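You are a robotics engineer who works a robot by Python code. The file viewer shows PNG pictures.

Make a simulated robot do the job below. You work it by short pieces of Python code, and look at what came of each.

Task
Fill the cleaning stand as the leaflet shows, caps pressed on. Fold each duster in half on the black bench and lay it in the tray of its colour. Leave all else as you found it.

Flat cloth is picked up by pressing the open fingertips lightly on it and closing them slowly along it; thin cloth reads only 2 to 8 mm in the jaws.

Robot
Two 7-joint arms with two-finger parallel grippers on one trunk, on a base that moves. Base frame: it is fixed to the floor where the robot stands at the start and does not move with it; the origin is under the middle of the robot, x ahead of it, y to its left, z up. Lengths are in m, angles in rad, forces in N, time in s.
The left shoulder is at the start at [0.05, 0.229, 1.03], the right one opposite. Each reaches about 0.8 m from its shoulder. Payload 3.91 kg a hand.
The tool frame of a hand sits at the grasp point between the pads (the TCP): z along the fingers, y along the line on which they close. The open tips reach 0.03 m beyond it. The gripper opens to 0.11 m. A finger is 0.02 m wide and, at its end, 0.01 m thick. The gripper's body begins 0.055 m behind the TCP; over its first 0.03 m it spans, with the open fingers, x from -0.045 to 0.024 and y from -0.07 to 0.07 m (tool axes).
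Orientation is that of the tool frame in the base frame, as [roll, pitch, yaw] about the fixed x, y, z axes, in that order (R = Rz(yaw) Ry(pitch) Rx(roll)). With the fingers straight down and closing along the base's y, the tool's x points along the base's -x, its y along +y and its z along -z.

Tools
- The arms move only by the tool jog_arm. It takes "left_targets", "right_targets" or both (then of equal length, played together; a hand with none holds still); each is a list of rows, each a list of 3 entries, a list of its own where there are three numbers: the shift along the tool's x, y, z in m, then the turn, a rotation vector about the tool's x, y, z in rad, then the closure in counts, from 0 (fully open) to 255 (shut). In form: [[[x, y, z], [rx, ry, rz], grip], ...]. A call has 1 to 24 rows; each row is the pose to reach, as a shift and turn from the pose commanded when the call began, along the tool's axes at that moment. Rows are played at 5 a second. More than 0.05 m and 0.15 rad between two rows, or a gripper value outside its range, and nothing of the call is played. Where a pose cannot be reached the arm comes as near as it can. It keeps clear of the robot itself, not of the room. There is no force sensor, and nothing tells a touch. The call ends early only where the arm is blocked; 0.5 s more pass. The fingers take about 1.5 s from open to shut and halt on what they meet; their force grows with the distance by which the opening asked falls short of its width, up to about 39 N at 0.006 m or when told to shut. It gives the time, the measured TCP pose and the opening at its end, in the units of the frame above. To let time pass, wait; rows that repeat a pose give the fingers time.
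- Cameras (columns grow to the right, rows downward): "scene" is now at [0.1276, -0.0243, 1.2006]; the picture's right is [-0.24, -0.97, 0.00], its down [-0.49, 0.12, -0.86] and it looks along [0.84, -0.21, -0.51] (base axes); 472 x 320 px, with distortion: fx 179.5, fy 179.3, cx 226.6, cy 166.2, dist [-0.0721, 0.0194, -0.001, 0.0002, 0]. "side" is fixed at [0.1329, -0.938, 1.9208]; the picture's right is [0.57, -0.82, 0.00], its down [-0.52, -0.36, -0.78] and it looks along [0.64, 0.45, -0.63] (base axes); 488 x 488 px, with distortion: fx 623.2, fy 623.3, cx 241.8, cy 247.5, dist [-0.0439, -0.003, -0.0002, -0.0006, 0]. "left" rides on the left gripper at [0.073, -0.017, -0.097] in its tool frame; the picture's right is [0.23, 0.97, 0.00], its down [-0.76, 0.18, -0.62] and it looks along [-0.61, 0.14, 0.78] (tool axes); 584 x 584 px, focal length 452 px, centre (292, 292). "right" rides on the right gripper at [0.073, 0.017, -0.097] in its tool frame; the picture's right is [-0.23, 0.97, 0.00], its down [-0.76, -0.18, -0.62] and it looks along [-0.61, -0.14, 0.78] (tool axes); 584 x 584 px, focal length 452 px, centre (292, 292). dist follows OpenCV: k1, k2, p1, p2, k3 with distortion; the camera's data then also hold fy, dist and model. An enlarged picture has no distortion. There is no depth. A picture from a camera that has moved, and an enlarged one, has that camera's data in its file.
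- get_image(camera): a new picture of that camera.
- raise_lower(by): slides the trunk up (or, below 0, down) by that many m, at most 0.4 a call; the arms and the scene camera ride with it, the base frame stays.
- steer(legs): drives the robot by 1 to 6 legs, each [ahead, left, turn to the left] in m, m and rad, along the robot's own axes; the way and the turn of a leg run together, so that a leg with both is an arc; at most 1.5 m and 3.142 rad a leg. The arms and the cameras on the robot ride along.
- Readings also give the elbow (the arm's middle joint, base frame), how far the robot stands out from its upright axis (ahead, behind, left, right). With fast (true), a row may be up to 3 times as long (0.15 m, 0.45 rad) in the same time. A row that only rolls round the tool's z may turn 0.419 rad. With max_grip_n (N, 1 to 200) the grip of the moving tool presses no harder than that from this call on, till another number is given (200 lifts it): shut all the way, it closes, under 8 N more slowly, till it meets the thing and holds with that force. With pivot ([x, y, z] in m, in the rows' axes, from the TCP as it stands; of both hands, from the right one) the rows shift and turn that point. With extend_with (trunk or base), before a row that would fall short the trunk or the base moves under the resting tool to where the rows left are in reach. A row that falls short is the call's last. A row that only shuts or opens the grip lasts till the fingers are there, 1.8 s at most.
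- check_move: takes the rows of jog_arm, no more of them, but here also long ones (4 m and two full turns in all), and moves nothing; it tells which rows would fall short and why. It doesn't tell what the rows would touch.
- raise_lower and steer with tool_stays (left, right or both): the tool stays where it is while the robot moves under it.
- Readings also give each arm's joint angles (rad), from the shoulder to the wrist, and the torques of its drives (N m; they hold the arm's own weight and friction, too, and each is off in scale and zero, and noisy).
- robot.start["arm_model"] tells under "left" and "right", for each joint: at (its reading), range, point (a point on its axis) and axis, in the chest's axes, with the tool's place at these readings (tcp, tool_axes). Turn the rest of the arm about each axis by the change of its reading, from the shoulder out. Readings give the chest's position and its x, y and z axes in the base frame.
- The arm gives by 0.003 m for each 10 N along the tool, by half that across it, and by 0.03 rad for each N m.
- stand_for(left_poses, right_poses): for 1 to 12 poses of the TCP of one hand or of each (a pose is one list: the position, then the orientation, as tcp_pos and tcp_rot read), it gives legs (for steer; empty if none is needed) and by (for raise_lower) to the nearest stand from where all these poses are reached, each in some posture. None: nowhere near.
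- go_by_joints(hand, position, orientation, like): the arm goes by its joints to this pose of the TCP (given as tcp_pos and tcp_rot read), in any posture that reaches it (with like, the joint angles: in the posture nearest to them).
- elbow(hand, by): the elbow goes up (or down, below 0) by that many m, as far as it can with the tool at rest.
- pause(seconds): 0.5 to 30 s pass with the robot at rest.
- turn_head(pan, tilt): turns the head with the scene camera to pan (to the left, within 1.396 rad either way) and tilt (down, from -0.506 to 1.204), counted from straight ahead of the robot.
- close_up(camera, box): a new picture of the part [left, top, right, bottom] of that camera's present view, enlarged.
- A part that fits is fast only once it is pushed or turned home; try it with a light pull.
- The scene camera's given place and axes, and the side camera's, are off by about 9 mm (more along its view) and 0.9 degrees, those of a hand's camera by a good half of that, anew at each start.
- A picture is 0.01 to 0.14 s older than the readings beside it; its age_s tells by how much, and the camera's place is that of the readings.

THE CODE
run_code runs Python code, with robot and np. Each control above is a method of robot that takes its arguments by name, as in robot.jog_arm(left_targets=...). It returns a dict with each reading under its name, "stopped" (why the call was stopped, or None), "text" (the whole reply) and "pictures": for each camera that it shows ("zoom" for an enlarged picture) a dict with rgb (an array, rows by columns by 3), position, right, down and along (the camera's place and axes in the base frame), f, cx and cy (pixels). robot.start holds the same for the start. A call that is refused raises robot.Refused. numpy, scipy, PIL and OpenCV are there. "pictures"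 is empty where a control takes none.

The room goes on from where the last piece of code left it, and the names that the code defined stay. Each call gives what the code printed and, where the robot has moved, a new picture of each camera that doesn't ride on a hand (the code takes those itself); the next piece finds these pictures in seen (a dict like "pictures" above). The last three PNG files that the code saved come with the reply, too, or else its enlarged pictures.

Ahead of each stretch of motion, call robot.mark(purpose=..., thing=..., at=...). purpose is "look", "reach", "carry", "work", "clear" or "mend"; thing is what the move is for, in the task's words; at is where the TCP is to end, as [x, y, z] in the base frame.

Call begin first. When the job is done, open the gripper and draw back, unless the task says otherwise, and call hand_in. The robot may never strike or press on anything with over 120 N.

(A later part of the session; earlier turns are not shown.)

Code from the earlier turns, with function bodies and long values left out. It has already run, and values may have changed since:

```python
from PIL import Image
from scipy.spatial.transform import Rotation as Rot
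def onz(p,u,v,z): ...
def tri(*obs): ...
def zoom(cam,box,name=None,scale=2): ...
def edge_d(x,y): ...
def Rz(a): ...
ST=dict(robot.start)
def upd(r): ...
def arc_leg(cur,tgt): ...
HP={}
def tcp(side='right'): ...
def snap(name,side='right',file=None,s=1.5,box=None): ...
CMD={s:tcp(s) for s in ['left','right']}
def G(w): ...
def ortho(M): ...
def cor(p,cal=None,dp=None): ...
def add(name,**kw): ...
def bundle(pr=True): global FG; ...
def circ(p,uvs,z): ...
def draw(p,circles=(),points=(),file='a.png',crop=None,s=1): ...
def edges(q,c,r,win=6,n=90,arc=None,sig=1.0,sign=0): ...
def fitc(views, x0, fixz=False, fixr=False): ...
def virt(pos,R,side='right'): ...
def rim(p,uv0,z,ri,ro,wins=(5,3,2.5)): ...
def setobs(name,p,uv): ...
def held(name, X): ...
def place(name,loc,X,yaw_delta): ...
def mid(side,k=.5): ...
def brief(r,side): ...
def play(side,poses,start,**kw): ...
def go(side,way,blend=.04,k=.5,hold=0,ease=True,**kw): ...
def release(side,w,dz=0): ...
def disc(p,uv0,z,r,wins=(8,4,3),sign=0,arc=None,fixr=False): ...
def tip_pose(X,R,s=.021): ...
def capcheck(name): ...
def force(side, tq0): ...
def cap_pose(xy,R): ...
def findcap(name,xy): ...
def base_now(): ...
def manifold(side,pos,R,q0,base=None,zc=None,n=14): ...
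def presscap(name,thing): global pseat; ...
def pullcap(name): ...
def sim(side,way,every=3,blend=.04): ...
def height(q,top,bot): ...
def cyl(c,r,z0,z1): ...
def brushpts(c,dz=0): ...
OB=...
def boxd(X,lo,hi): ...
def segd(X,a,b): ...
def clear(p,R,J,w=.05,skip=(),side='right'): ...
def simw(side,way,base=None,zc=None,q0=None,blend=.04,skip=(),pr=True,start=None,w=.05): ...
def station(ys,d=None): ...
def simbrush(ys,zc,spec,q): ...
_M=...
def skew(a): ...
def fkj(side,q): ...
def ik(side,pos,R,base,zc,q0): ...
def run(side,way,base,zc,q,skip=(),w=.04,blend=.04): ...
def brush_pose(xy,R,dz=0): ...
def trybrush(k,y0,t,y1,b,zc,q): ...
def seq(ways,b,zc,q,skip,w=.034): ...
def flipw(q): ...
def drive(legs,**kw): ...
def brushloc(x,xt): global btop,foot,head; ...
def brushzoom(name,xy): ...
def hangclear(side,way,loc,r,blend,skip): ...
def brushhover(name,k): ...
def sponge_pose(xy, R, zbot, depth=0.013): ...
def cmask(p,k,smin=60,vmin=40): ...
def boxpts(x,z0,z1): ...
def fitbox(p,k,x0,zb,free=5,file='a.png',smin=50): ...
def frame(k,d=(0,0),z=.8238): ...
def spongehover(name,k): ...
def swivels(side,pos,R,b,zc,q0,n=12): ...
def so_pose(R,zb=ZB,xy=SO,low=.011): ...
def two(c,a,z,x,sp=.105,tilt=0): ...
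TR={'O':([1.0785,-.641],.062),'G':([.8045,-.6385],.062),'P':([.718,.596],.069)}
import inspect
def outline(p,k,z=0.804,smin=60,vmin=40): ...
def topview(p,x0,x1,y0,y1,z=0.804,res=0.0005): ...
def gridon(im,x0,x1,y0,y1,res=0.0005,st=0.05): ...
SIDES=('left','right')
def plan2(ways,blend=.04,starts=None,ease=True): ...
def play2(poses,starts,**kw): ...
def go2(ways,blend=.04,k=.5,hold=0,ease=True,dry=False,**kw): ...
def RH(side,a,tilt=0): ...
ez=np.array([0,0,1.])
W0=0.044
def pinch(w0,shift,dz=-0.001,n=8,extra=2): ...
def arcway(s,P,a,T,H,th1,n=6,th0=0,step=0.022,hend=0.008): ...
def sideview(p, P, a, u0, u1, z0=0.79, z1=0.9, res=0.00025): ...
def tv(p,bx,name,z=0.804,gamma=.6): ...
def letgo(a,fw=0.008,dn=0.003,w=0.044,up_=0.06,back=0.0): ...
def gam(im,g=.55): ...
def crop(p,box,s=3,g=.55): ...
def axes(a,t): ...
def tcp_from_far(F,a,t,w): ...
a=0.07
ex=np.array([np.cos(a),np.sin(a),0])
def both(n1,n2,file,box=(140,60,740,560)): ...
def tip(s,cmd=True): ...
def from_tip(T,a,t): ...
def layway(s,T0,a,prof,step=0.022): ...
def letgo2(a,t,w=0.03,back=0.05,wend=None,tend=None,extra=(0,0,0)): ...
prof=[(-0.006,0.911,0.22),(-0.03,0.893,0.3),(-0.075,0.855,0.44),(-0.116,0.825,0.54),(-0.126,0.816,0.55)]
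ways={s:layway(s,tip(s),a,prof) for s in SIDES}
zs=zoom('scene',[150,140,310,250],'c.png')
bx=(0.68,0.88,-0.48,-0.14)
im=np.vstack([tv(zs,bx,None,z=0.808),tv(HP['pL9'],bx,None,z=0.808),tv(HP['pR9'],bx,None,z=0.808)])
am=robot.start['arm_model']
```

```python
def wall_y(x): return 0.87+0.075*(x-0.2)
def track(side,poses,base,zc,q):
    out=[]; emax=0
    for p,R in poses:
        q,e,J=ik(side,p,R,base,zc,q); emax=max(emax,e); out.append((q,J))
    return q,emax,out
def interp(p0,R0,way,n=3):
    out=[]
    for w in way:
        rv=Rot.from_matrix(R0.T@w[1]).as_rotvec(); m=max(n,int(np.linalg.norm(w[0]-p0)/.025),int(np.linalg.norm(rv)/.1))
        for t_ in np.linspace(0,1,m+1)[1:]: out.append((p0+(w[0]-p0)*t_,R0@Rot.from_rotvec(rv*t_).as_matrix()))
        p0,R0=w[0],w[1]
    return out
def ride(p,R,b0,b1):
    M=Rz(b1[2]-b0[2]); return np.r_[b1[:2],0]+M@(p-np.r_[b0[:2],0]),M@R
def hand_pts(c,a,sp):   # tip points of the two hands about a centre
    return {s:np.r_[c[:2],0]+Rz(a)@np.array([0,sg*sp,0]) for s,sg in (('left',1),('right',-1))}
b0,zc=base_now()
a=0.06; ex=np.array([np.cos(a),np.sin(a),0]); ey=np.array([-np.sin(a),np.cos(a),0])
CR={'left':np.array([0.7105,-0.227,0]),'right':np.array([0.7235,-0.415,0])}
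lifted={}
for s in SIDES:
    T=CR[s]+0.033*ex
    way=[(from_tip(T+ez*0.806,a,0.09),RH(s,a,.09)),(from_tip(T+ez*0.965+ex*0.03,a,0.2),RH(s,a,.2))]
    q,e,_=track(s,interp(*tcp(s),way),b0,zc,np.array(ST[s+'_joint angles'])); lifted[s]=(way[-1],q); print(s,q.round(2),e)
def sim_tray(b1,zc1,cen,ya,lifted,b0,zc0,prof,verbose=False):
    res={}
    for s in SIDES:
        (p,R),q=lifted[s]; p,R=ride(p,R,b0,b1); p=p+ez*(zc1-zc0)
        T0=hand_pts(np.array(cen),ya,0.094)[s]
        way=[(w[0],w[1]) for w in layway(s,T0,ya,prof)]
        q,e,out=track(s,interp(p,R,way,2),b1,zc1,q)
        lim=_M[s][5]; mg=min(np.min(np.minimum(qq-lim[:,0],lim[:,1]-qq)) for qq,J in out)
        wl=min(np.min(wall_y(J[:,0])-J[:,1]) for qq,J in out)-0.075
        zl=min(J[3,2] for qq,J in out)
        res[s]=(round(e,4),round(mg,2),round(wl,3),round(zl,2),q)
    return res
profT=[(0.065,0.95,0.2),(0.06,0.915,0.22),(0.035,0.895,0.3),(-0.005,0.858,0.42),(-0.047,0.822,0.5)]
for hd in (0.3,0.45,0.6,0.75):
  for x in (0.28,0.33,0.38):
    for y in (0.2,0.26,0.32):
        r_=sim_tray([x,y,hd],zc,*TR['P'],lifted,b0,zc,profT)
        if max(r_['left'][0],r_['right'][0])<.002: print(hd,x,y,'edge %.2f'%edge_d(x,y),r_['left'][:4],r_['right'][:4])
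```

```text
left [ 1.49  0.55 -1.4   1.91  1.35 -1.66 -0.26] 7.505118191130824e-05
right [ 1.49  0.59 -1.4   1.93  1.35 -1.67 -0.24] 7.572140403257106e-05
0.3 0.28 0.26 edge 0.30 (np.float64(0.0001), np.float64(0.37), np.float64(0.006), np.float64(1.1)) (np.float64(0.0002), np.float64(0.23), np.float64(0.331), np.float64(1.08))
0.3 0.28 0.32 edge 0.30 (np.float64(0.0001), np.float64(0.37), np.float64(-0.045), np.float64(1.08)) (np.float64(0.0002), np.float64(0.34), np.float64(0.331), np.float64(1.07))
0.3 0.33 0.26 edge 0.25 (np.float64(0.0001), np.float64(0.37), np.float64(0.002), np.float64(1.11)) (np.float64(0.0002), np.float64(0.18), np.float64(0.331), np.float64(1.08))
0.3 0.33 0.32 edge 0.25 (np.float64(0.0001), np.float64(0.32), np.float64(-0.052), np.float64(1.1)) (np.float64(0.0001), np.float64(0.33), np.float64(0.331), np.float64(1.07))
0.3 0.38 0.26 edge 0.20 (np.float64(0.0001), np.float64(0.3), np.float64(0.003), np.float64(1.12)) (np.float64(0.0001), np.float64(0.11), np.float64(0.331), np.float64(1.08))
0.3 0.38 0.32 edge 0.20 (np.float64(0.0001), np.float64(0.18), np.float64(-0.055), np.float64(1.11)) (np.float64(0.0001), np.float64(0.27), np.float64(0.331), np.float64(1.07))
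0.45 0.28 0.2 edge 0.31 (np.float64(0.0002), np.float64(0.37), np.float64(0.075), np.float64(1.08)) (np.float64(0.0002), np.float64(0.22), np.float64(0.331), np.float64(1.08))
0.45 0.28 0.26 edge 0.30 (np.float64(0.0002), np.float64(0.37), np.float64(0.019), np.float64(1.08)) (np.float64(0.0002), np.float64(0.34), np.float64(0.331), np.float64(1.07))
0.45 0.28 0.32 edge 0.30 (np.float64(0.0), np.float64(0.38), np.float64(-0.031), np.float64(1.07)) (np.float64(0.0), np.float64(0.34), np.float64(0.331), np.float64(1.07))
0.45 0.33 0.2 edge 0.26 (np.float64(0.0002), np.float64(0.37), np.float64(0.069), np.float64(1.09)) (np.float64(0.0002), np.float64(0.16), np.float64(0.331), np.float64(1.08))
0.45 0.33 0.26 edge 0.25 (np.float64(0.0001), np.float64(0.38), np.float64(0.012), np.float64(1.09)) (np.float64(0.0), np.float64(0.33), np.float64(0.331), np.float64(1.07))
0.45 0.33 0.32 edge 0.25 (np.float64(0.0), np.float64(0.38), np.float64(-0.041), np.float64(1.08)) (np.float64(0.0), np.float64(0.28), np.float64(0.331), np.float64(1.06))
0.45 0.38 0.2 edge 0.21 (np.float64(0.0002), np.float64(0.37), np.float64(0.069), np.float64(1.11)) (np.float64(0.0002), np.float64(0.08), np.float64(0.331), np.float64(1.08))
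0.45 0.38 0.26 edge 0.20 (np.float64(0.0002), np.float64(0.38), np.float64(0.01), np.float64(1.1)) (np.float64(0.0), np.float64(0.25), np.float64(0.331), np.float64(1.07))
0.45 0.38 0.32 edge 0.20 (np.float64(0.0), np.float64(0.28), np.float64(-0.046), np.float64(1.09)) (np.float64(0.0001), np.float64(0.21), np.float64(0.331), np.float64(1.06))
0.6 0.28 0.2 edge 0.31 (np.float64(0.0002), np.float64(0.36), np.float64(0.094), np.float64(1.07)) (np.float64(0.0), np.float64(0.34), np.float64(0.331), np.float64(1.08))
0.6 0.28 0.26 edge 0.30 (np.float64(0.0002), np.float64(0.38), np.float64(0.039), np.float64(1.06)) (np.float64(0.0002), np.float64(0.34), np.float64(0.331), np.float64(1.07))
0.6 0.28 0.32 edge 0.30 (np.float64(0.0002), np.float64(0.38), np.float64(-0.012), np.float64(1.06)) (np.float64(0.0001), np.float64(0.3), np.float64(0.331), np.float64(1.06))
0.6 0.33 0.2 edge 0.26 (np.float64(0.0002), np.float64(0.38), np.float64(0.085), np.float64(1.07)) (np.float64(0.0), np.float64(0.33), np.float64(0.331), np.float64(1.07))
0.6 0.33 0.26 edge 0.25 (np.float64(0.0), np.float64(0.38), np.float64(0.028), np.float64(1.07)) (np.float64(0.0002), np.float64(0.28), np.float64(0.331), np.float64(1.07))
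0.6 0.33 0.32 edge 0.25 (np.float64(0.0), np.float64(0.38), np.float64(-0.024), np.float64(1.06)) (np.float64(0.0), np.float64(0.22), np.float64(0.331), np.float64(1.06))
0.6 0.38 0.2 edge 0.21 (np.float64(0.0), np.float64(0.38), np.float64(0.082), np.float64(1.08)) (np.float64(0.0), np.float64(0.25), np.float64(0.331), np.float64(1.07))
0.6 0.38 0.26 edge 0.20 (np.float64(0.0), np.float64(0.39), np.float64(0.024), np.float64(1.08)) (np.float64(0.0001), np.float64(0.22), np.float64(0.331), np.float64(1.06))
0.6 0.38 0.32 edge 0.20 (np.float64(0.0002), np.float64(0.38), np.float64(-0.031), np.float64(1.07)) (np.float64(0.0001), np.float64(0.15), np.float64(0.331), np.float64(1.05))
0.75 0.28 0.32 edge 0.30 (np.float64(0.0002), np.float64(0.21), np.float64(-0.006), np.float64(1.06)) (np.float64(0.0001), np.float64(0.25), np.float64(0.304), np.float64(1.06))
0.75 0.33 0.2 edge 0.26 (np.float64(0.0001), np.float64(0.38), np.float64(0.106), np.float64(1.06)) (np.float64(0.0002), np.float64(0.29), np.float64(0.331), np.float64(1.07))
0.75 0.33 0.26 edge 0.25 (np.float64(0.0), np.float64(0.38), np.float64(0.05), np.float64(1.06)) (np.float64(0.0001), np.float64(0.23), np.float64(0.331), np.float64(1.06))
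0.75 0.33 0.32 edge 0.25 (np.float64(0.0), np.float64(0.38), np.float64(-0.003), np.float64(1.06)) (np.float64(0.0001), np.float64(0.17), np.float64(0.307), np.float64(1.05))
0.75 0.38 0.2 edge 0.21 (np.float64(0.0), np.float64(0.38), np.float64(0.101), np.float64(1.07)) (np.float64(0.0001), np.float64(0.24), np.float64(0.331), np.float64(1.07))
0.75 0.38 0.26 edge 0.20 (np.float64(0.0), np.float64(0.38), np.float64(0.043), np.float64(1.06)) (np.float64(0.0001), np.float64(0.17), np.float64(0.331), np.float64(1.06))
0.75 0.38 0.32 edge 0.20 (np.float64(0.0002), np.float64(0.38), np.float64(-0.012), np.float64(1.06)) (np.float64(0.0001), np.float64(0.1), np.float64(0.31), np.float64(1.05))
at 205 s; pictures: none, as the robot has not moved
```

```python
def take_crease(CR,a,thing,u=0.035,t=0.09,zf=0.8052):
    e=np.array([np.cos(a),np.sin(a),0]); ways={}
    for s in SIDES:
        c=tcp_from_far(CR[s]+u*e+ez*zf,a,t,W0)
        ways[s]=[(c+ez*0.028,RH(s,a,t),G(W0),0.03),(c+ez*0.010,RH(s,a,t),None,0.015),(c,RH(s,a,t),None,0.005)]
    robot.mark(purpose='reach',thing=thing,at=ways['right'][-1][0].tolist())
    go2(ways,blend=.015)
    return pinch(W0,0.0185*axes(a,t)[1],dz=-0.0005,n=7,extra=1)
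r=take_crease(CR,a,'pink duster')
snap('pL6','left'); snap('pR6','right'); both('pL6','pR6','a.png')
if min(ST['left_width'],ST['right_width'])>0.003:
    ways={}
    for s in SIDES:
        p=CMD[s][0]; ways[s]=[(p+ez*0.04+ex*0.005,RH(s,a,0.09),None,0.022),(p+ez*0.11+ex*0.03,RH(s,a,0.18),None,0.035),(p+ez*0.16+ex*0.03,RH(s,a,0.2),None,0.035)]
    robot.mark(purpose='carry',thing='pink duster',at=ways['right'][-1][0].tolist())
    r=go2(ways,blend=.03,k=0)
    snap('pL7','left'); snap('pR7','right'); both('pL7','pR7','c.png'); z2=zoom('side',[85,260,245,420],'b.png')
```

```text
left t 206.7 pos [0.7211, -0.2261, 0.834] w 0.0444 q [1.22, 0.564, -1.593, 1.913, 1.129, -1.452, -0.208] elbow [0.6053, 0.0551, 1.0591] chest z 1.1524 stopped None
  err [0.0002 0.0003 0.0016] [-0.0028 -0.0028  0.0042] tq [10.86, -0.11, 4.66, 1.68, 0.0, 0.05, 0.04]
right t 206.7 pos [0.7339, -0.4143, 0.8339] w 0.0438 q [1.22, 0.59, -1.599, 1.934, 1.126, -1.456, -0.176] elbow [0.6602, -0.705, 1.0632] chest z 1.1524 stopped None
  err [-0.      0.0001  0.0015] [-0.0057 -0.0049 -0.0002] tq [10.78, -1.37, 3.3, 1.93, -0.15, 0.15, 0.07]
left t 213.2 pos [0.7365, -0.2287, 0.8367] w 0.0073 q [1.23, 0.543, -1.578, 1.848, 1.157, -1.443, -0.26] elbow [0.611, 0.0479, 1.0621] chest z 1.1528 stopped None
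  err [-0.0028 -0.0034  0.0031] [-0.0122  0.0037 -0.0028] tq [11.38, 4.03, 3.69, -0.2, -0.72, -0.58, 0.0]
right t 213.2 pos [0.7505, -0.412, 0.8377] w 0.0061 q [1.23, 0.578, -1.58, 1.873, 1.154, -1.445, -0.227] elbow [0.6646, -0.7042, 1.0631] chest z 1.1528 stopped None
  err [-0.0018  0.0013  0.0041] [ 0.0071 -0.0012 -0.0032] tq [10.15, 0.18, 2.25, 0.16, -0.68, -0.24, 0.05]
left t 215.1 pos [0.7696, -0.2242, 0.9931] w 0.0063 q [1.494, 0.545, -1.4, 1.89, 1.365, -1.663, -0.274] elbow [0.6234, 0.05, 1.1358] chest z 1.155 stopped None
  err [ 0.0003 -0.0007 -0.0005] [-0.0034  0.0072 -0.0008] tq [14.37, 1.14, 6.47, 0.27, -0.14, -0.17, -0.04]
right t 215.1 pos [0.7825, -0.4108, 0.9938] w 0.0045 q [1.499, 0.579, -1.405, 1.918, 1.363, -1.669, -0.239] elbow [0.679, -0.7017, 1.1392] chest z 1.155 stopped None
  err [0.0002 0.0007 0.0002] [-0.0031  0.0022 -0.0022] tq [13.51, -0.7, 4.87, 0.54, -0.52, 0.07, 0.04]
at 216 s; pictures: scene, side, a.png, c.png, b.png
```

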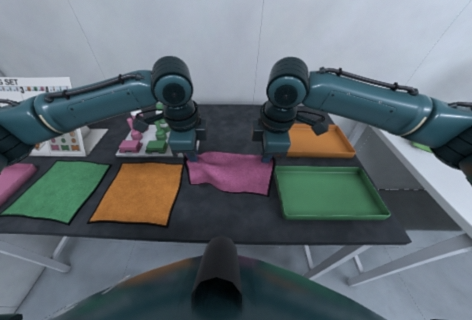

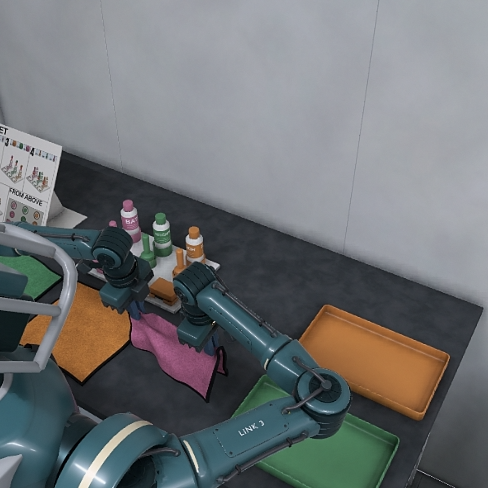

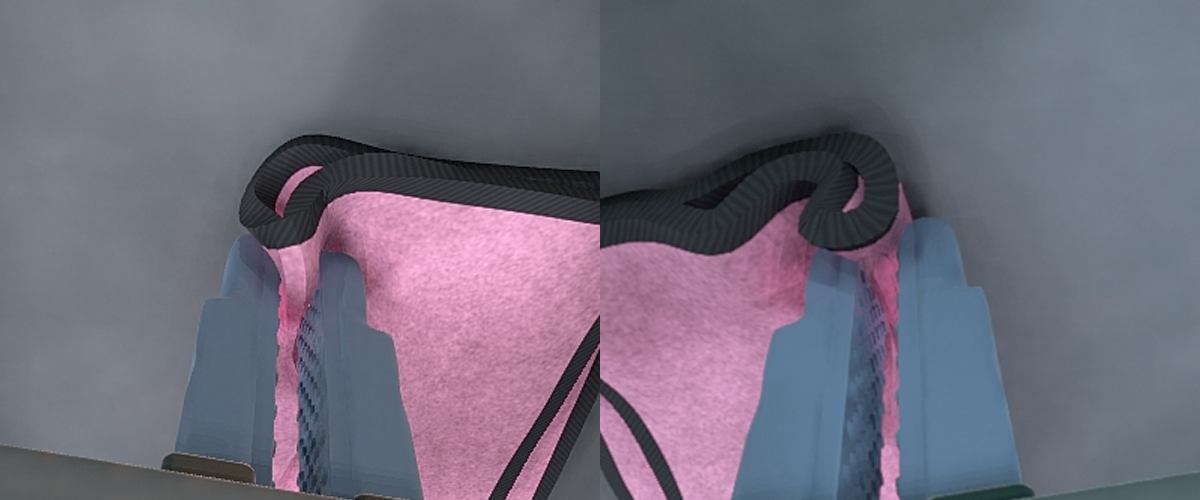

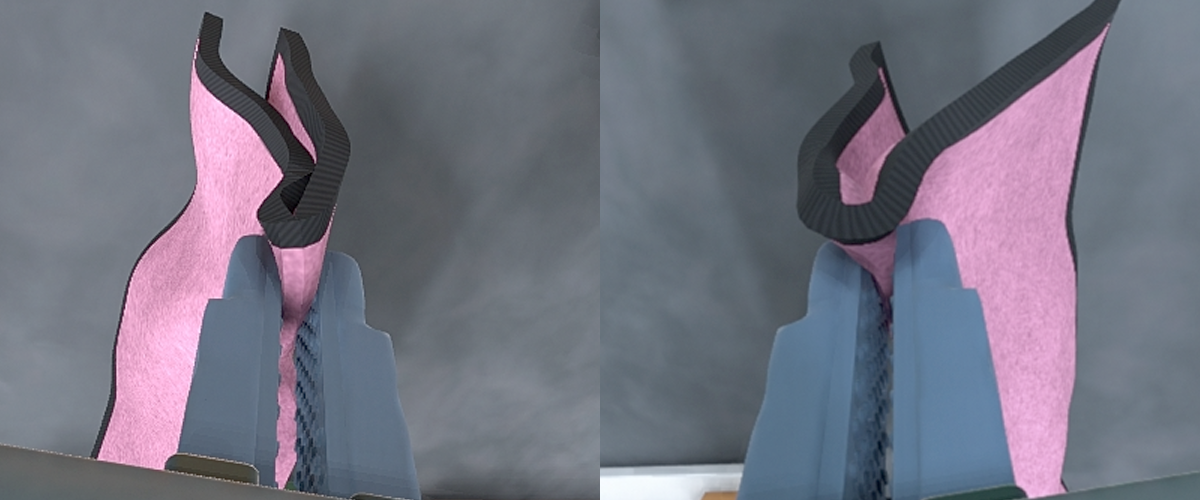

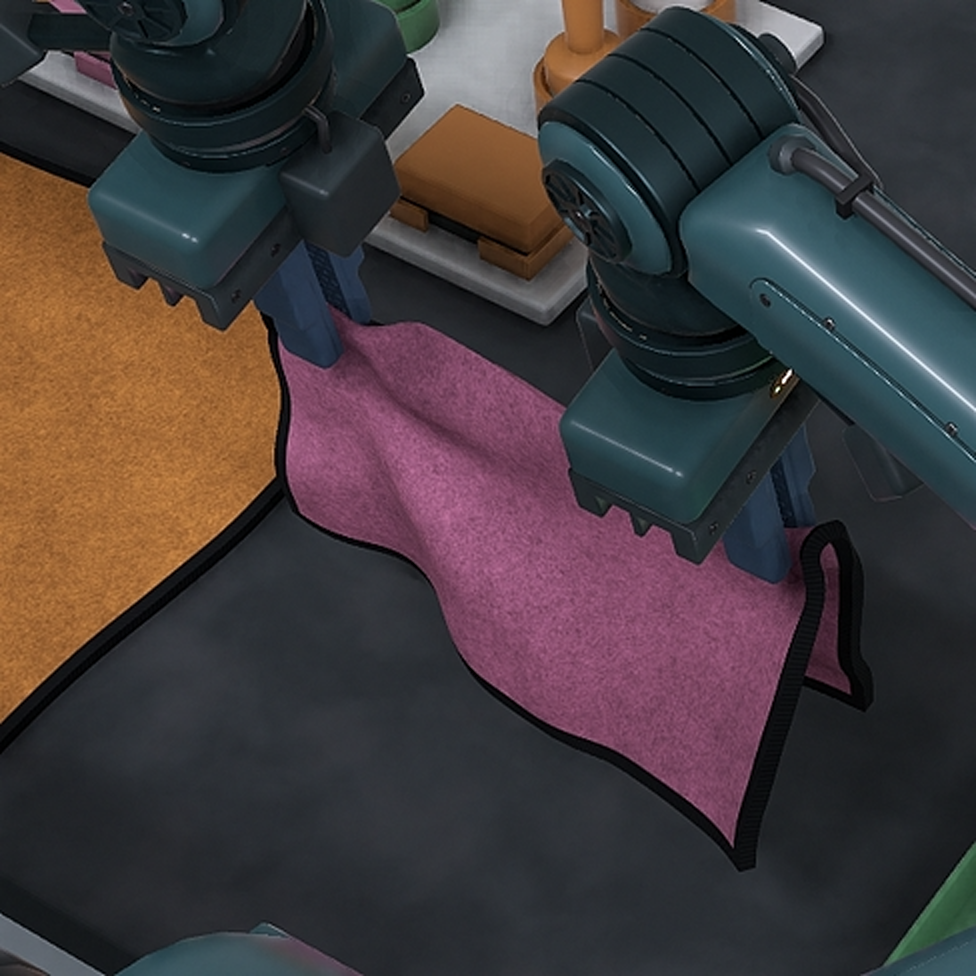

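```python
cs,cl,cr=cor(z2),cor(HP['pL7']),cor(HP['pR7'])
print('near right',tri((cs,745,866),(cr,1118-600+140,0+60)))
print('far right',tri((cs,868,705),(cr,870-600+140,42+60)))
print('near left',tri((cs,296,514),(cl,213+140,13+60)))
print('tips',tip('left'),tip('right'))
zs=zoom('scene',[160,120,300,215],None); print('mid',tri((cs,470,675),(cor(zs),410,480)))
Image.fromarray(zs['rgb']).save('a.png')
```

```text
near right (array([ 0.7391, -0.4317,  0.8583]), [0.0001, 0.0001])
far right (array([ 0.8083, -0.4337,  0.8752]), [0.0007, 0.0007])
near left (array([ 0.7651, -0.1964,  0.8554]), [0.0042, 0.0042])
tips [ 0.7751 -0.2231  0.9649] [ 0.7881 -0.4111  0.9649]
mid (array([ 0.7555, -0.2929,  0.8426]), [0.0009, 0.0009])
at 217 s; pictures: a.png
```

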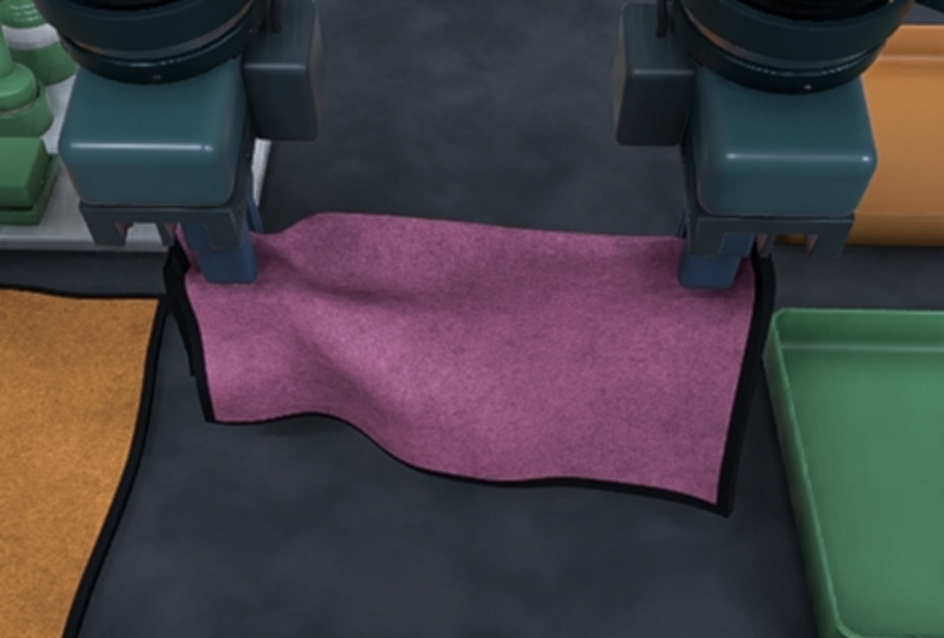

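```python
b0,zc=base_now(); b1=[0.33,0.19,0.55]
robot.mark(purpose='carry',thing='pink duster',at=ride(*tcp('right'),b0,b1)[0].tolist())
r=drive([arc_leg(np.array(b0),b1)]); brief(r,'left'); print(r['stands out'])
zs=zoom('scene',[60,90,330,270],'a.png')
snap('pL7','left','b.png'); snap('pR7','right','c.png')
```

```text
base [0.3332 0.1916 0.5404] edge 0.253 None
right t 222.2 pos [0.7675, 0.3353, 0.9946] w 0.0045 q [1.499, 0.581, -1.405, 1.918, 1.361, -1.665, -0.244] elbow [0.802, 0.0281, 1.1403] chest z 1.1543 stopped None
left t 222.2 pos [0.6729, 0.4982, 0.9936] w 0.0045 q [1.496, 0.543, -1.403, 1.895, 1.354, -1.665, -0.267] elbow [0.4245, 0.6786, 1.1364] chest z 1.1543 stopped None
[0.493, 0.295, 0.433, 0.444]
at 223 s; pictures: scene, side, a.png, b.png, c.png
```

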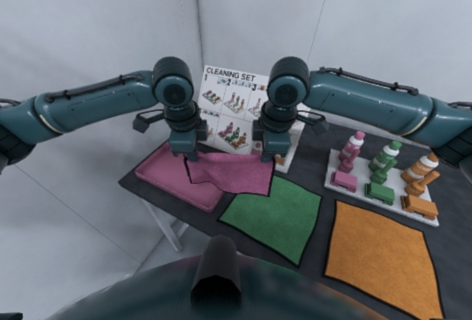

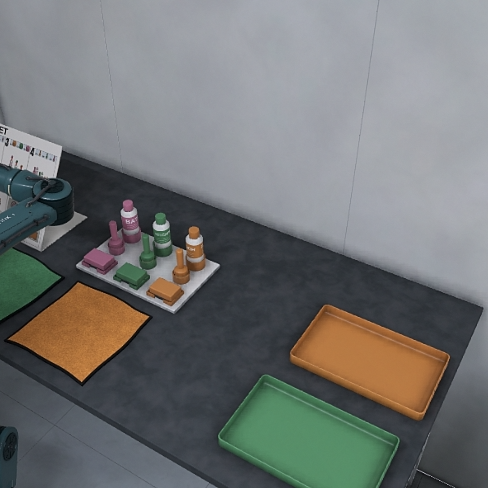

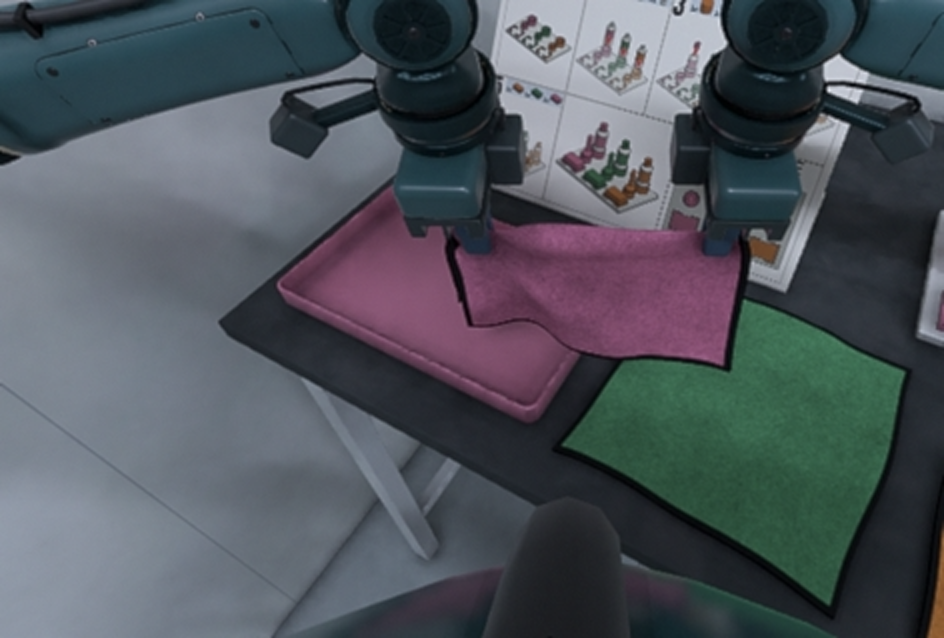

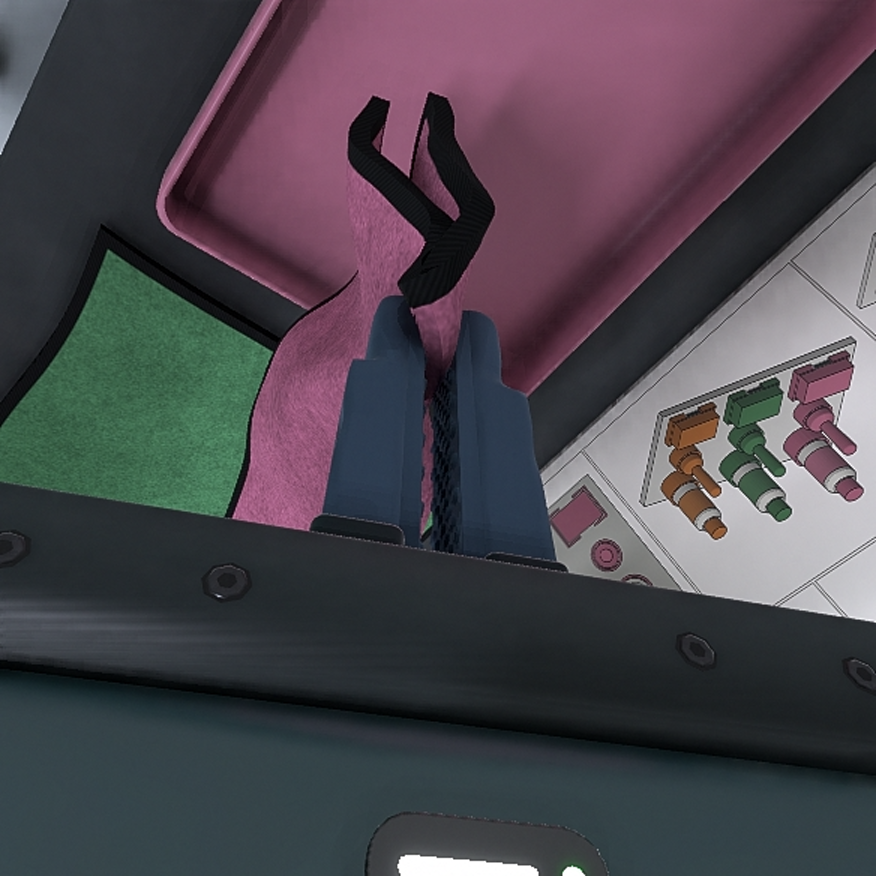

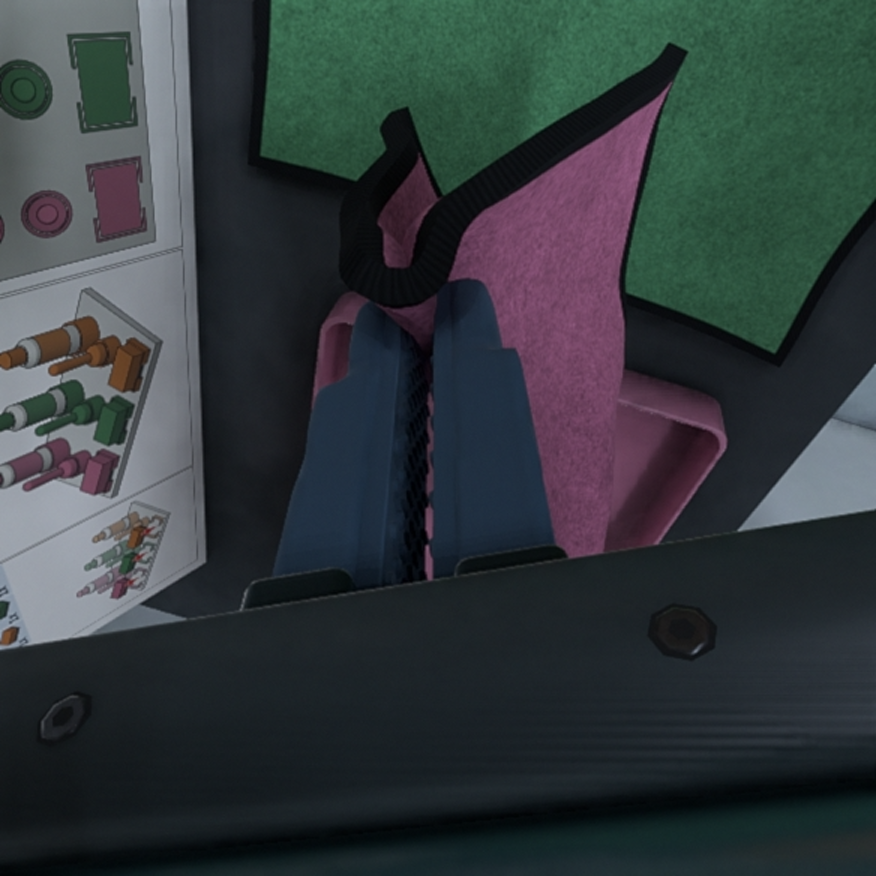

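```python
bx=(0.56,0.90,0.38,0.80)
im=np.vstack([tv(zs,bx,None,z=0.825),tv(HP['pL7'],bx,None,z=0.825)]); Image.fromarray(im).save('a.png')
tv(HP['pR7'],bx,'b.png',z=0.825)
print(tri((cor(zs),532,408),(cor(HP['pL7']),163,222),(cor(HP['pR7']),724,440)))
zg=zoom('scene',[205,165,335,280],None); tv(zg,(0.58,0.92,0.10,0.44),'c.png')
```

```text
(array([0.6343, 0.4319, 0.8288]), [0.0014, 0.0013, 0.0011])
at 223 s; pictures: a.png, b.png, c.png
```

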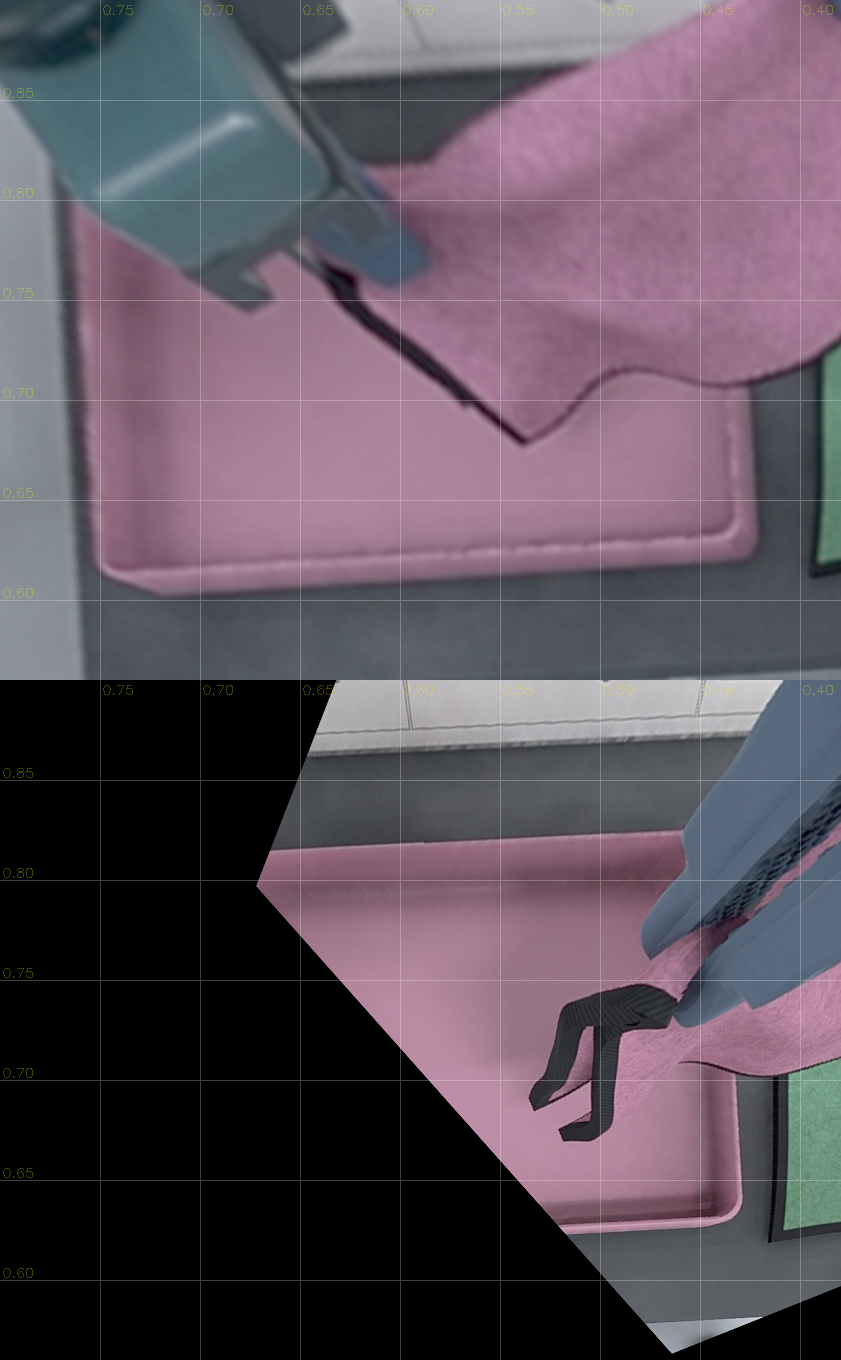

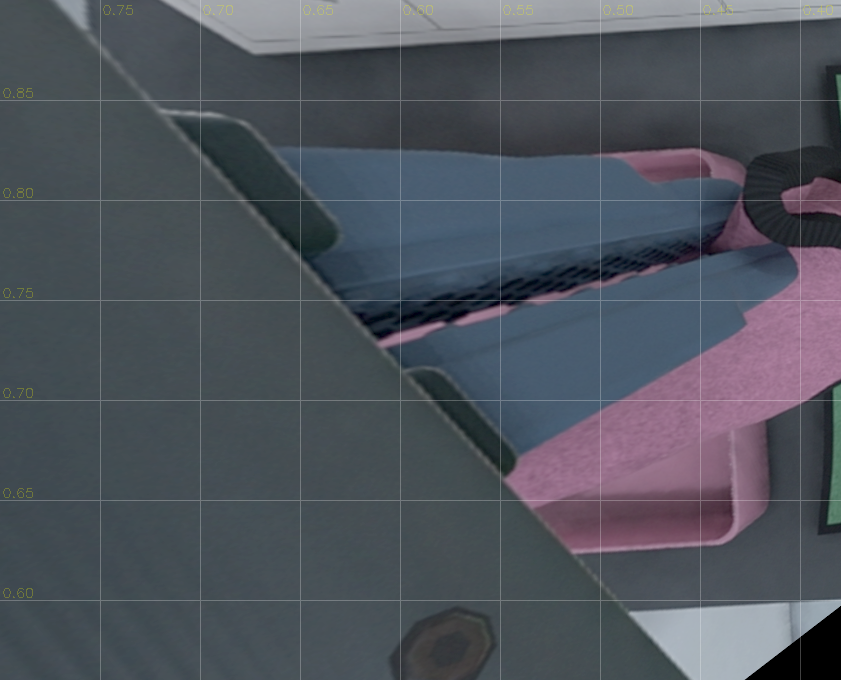

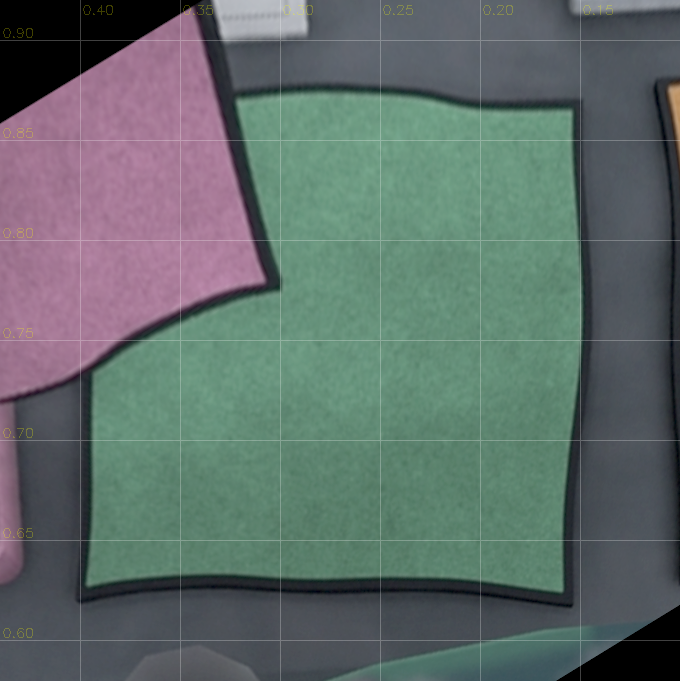

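```python
TR['P']=([0.719,0.594],0.056)
def spacing(): return float(np.linalg.norm(tip('left')-tip('right')))
def trayway(k,prof,sp,step=0.022,dy=0):
    cen,ya=TR[k]; T0=hand_pts(np.array(cen)+dy*np.array([-np.sin(ya),np.cos(ya)]),ya,sp/2); return {s:layway(s,T0[s],ya,prof,step) for s in SIDES}
SP=spacing(); print(SP)
ways=trayway('P',[(0.088,0.955,0.55)],SP,step=0.04)
b0,zc=base_now()
for s in SIDES:
    w=ways[s]+trayway('P',[(0.08,0.925,0.55),(-0.042,0.819,0.5)],SP)[s]
    q,e,out=track(s,interp(*tcp(s),w),b0,zc,np.array(ST[s+'_joint angles'])); print(s,q.round(2),e,min(np.min(wall_y(J[:,0])-J[:,1]) for qq,J in out)-0.075,min(np.min(np.minimum(qq-_M[s][5][:,0],_M[s][5][:,1]-qq)) for qq,J in out))
_=go2(ways,k=0,dry=True)
```

```text
0.18853627361372538
left [ 1.13  0.99 -1.44  1.7   1.15 -0.88 -1.27] 0.0001459864492093551 0.08637466379542642 0.3920538148019592
right [ 1.28 -0.15 -1.72  1.36  0.86 -1.65  0.49] 0.00013252418955342745 0.33166716739179464 0.25252511314613896
7 rows
every row is in reach
at 223 s; pictures: scene, side
```

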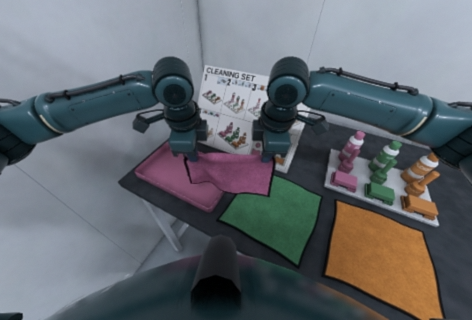

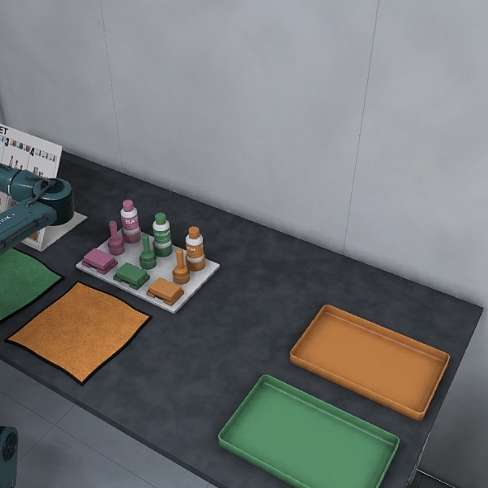

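```python
ways=trayway('P',[(0.088,0.96,0.55)],SP,step=0.036)
robot.mark(purpose='carry',thing='pink duster',at=ways['right'][-1][0].tolist())
r=go2(ways,k=0); print(r['stands out'])
zs=zoom('scene',[100,100,260,240],'a.png'); snap('pL8','left','b.png'); snap('pR8','right','c.png')
```

```text
left t 224.6 pos [0.7867, 0.69, 0.9845] w 0.0045 q [1.421, 0.649, -1.34, 1.304, 1.33, -1.133, -1.401] elbow [0.3876, 0.6935, 1.1192] chest z 1.154 stopped None
  err [ 0.0004 -0.0022 -0.0005] [-0.0024  0.0063  0.0052] tq [17.17, 1.95, 6.39, 1.17, -0.27, 0.38, -0.07]
right t 224.6 pos [0.7975, 0.505, 0.9842] w 0.0045 q [1.536, -0.021, -1.548, 1.234, 0.99, -1.665, 0.129] elbow [0.746, 0.2017, 1.1421] chest z 1.154 stopped None
  err [ 0.0007  0.0011 -0.0008] [-0.0041  0.0022  0.0078] tq [15.39, -1.76, 4.57, 0.46, -0.76, -0.12, 0.17]
[0.675, 0.295, 0.469, 0.295]
at 225 s; pictures: scene, side, a.png, b.png, c.png
```

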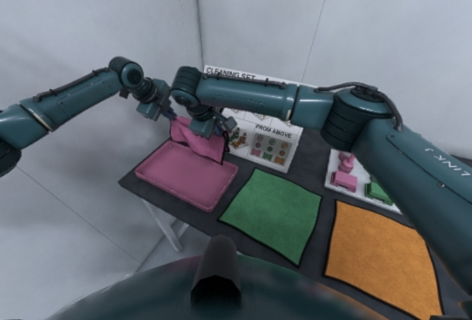

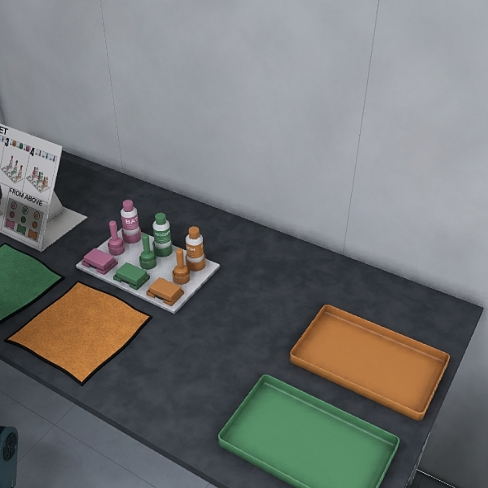

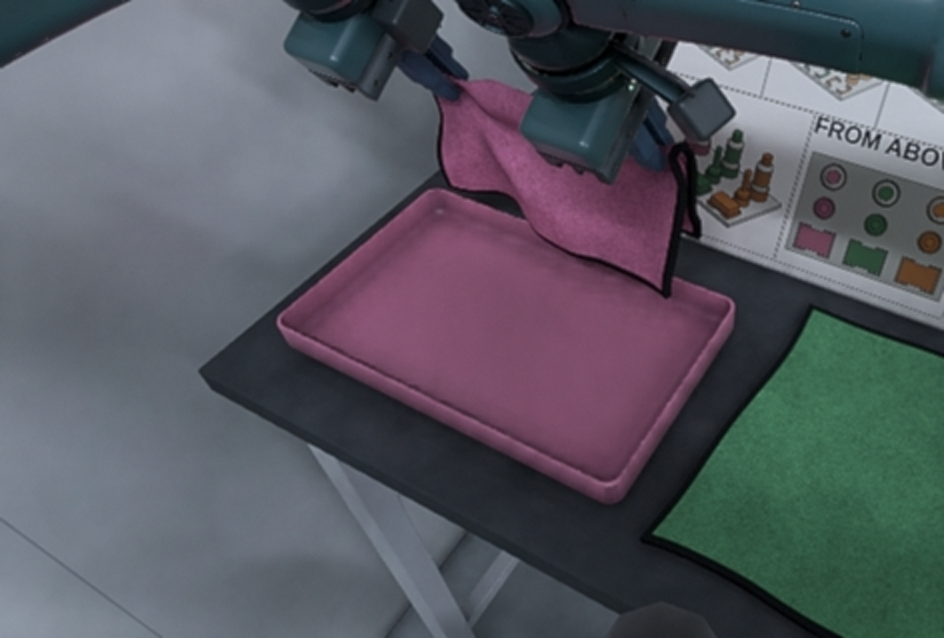

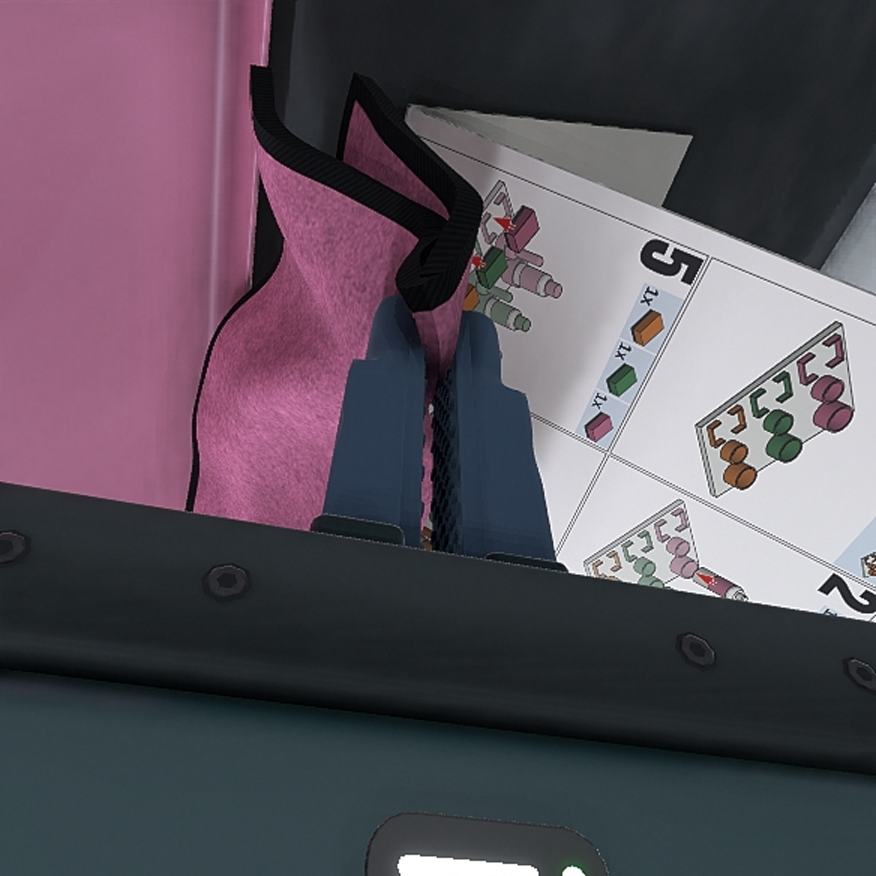

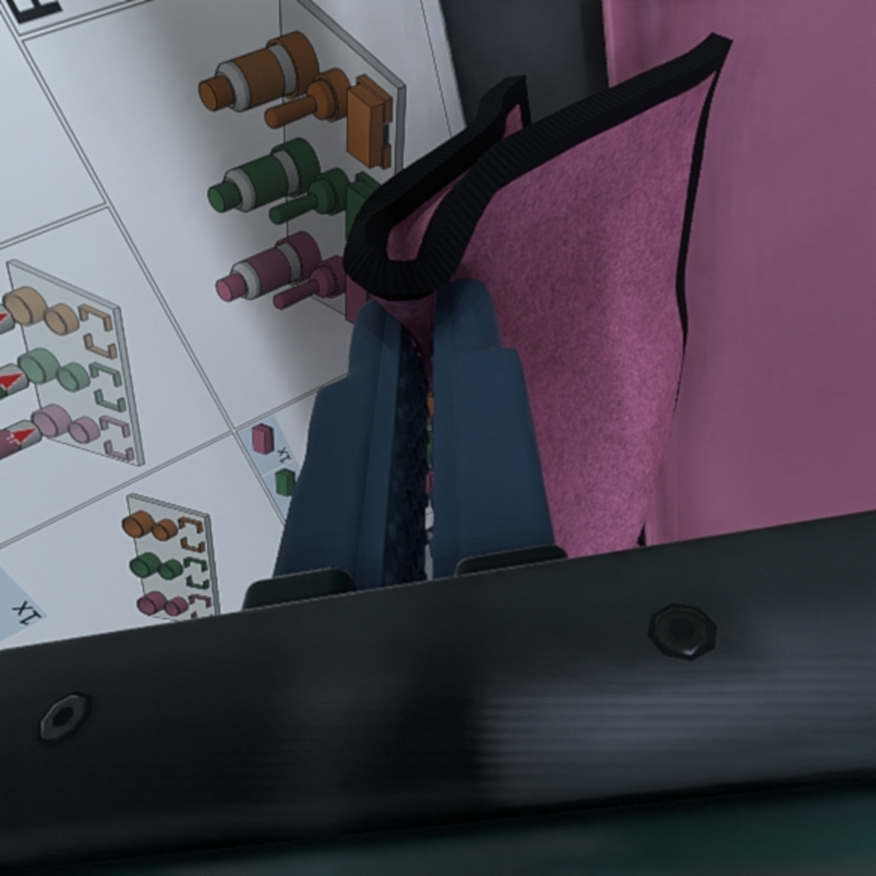

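```python
cz,cl,cr=cor(zs),cor(HP['pL8']),cor(HP['pR8'])
print('near right',tri((cz,668,296),(cr,722,38)))
print('far right',tri((cz,697,236),(cr,515,78)))
print('near left',tri((cz,452,188),(cl,260,67)))
print('near dip',tri((cz,535,233),(cl,215,335)))
print('tips',tip('left'),tip('right'))
print([onz(cz,u,v,0.829).round(3) for u,v in [(277,320),(430,187),(737,303),(612,490)]])
```

```text
near right (array([0.7852, 0.4826, 0.845 ]), [0.0011, 0.0011])
far right (array([0.8316, 0.483 , 0.8727]), [0.002, 0.002])
near left (array([0.7956, 0.7193, 0.8488]), [0.0018, 0.0018])
near dip (array([0.7922, 0.6221, 0.8429]), [0.002, 0.002])
tips [0.8016 0.693  0.96  ] [0.8121 0.5048 0.96  ]
[array([0.614, 0.743, 0.829]), array([0.8  , 0.759, 0.829]), array([0.82 , 0.44 , 0.829]), array([0.629, 0.429, 0.829])]
at 225 s; pictures: none, as the robot has not moved
```

```python
profP=[(0.100,0.938,0.55),(0.097,0.922,0.55),(0.055,0.911,0.55),(0.005,0.872,0.55),(-0.038,0.83,0.55),(-0.047,0.8195,0.55)]
ways=trayway('P',profP,SP,step=0.02)
_=go2(ways,blend=.012,k=0,dry=True)
robot.mark(purpose='carry',thing='pink duster',at=ways['right'][-1][0].tolist())
r=go2(ways,blend=.012,k=0); print(r['stands out'])
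zs=zoom('scene',[100,100,260,240],'a.png'); snap('pL8','left','b.png'); snap('pR8','right','c.png')
```

```text
12 rows
every row is in reach
left t 228.3 pos [0.6509, 0.6824, 0.8443] w 0.0048 q [1.101, 1.031, -1.438, 1.751, 1.107, -0.82, -1.236] elbow [0.2633, 0.7165, 1.0777] chest z 1.1548 stopped None
  err [-0.0006 -0.0022 -0.0002] [-0.0009 -0.0026 -0.0008] tq [11.55, 4.46, 6.1, 0.97, -0.17, 0.09, -0.07]
right t 228.3 pos [0.6608, 0.4969, 0.843] w 0.0045 q [1.278, -0.175, -1.754, 1.368, 0.833, -1.665, 0.525] elbow [0.7044, 0.2294, 1.0648] chest z 1.1548 stopped None
  err [-0.0013  0.0005 -0.0015] [ 0.0002 -0.0036  0.0028] tq [13.15, -3.2, 4.29, 1.6, -0.38, -0.41, 0.08]
[0.553, 0.295, 0.55, 0.295]
at 228 s; pictures: scene, side, a.png, b.png, c.png
```

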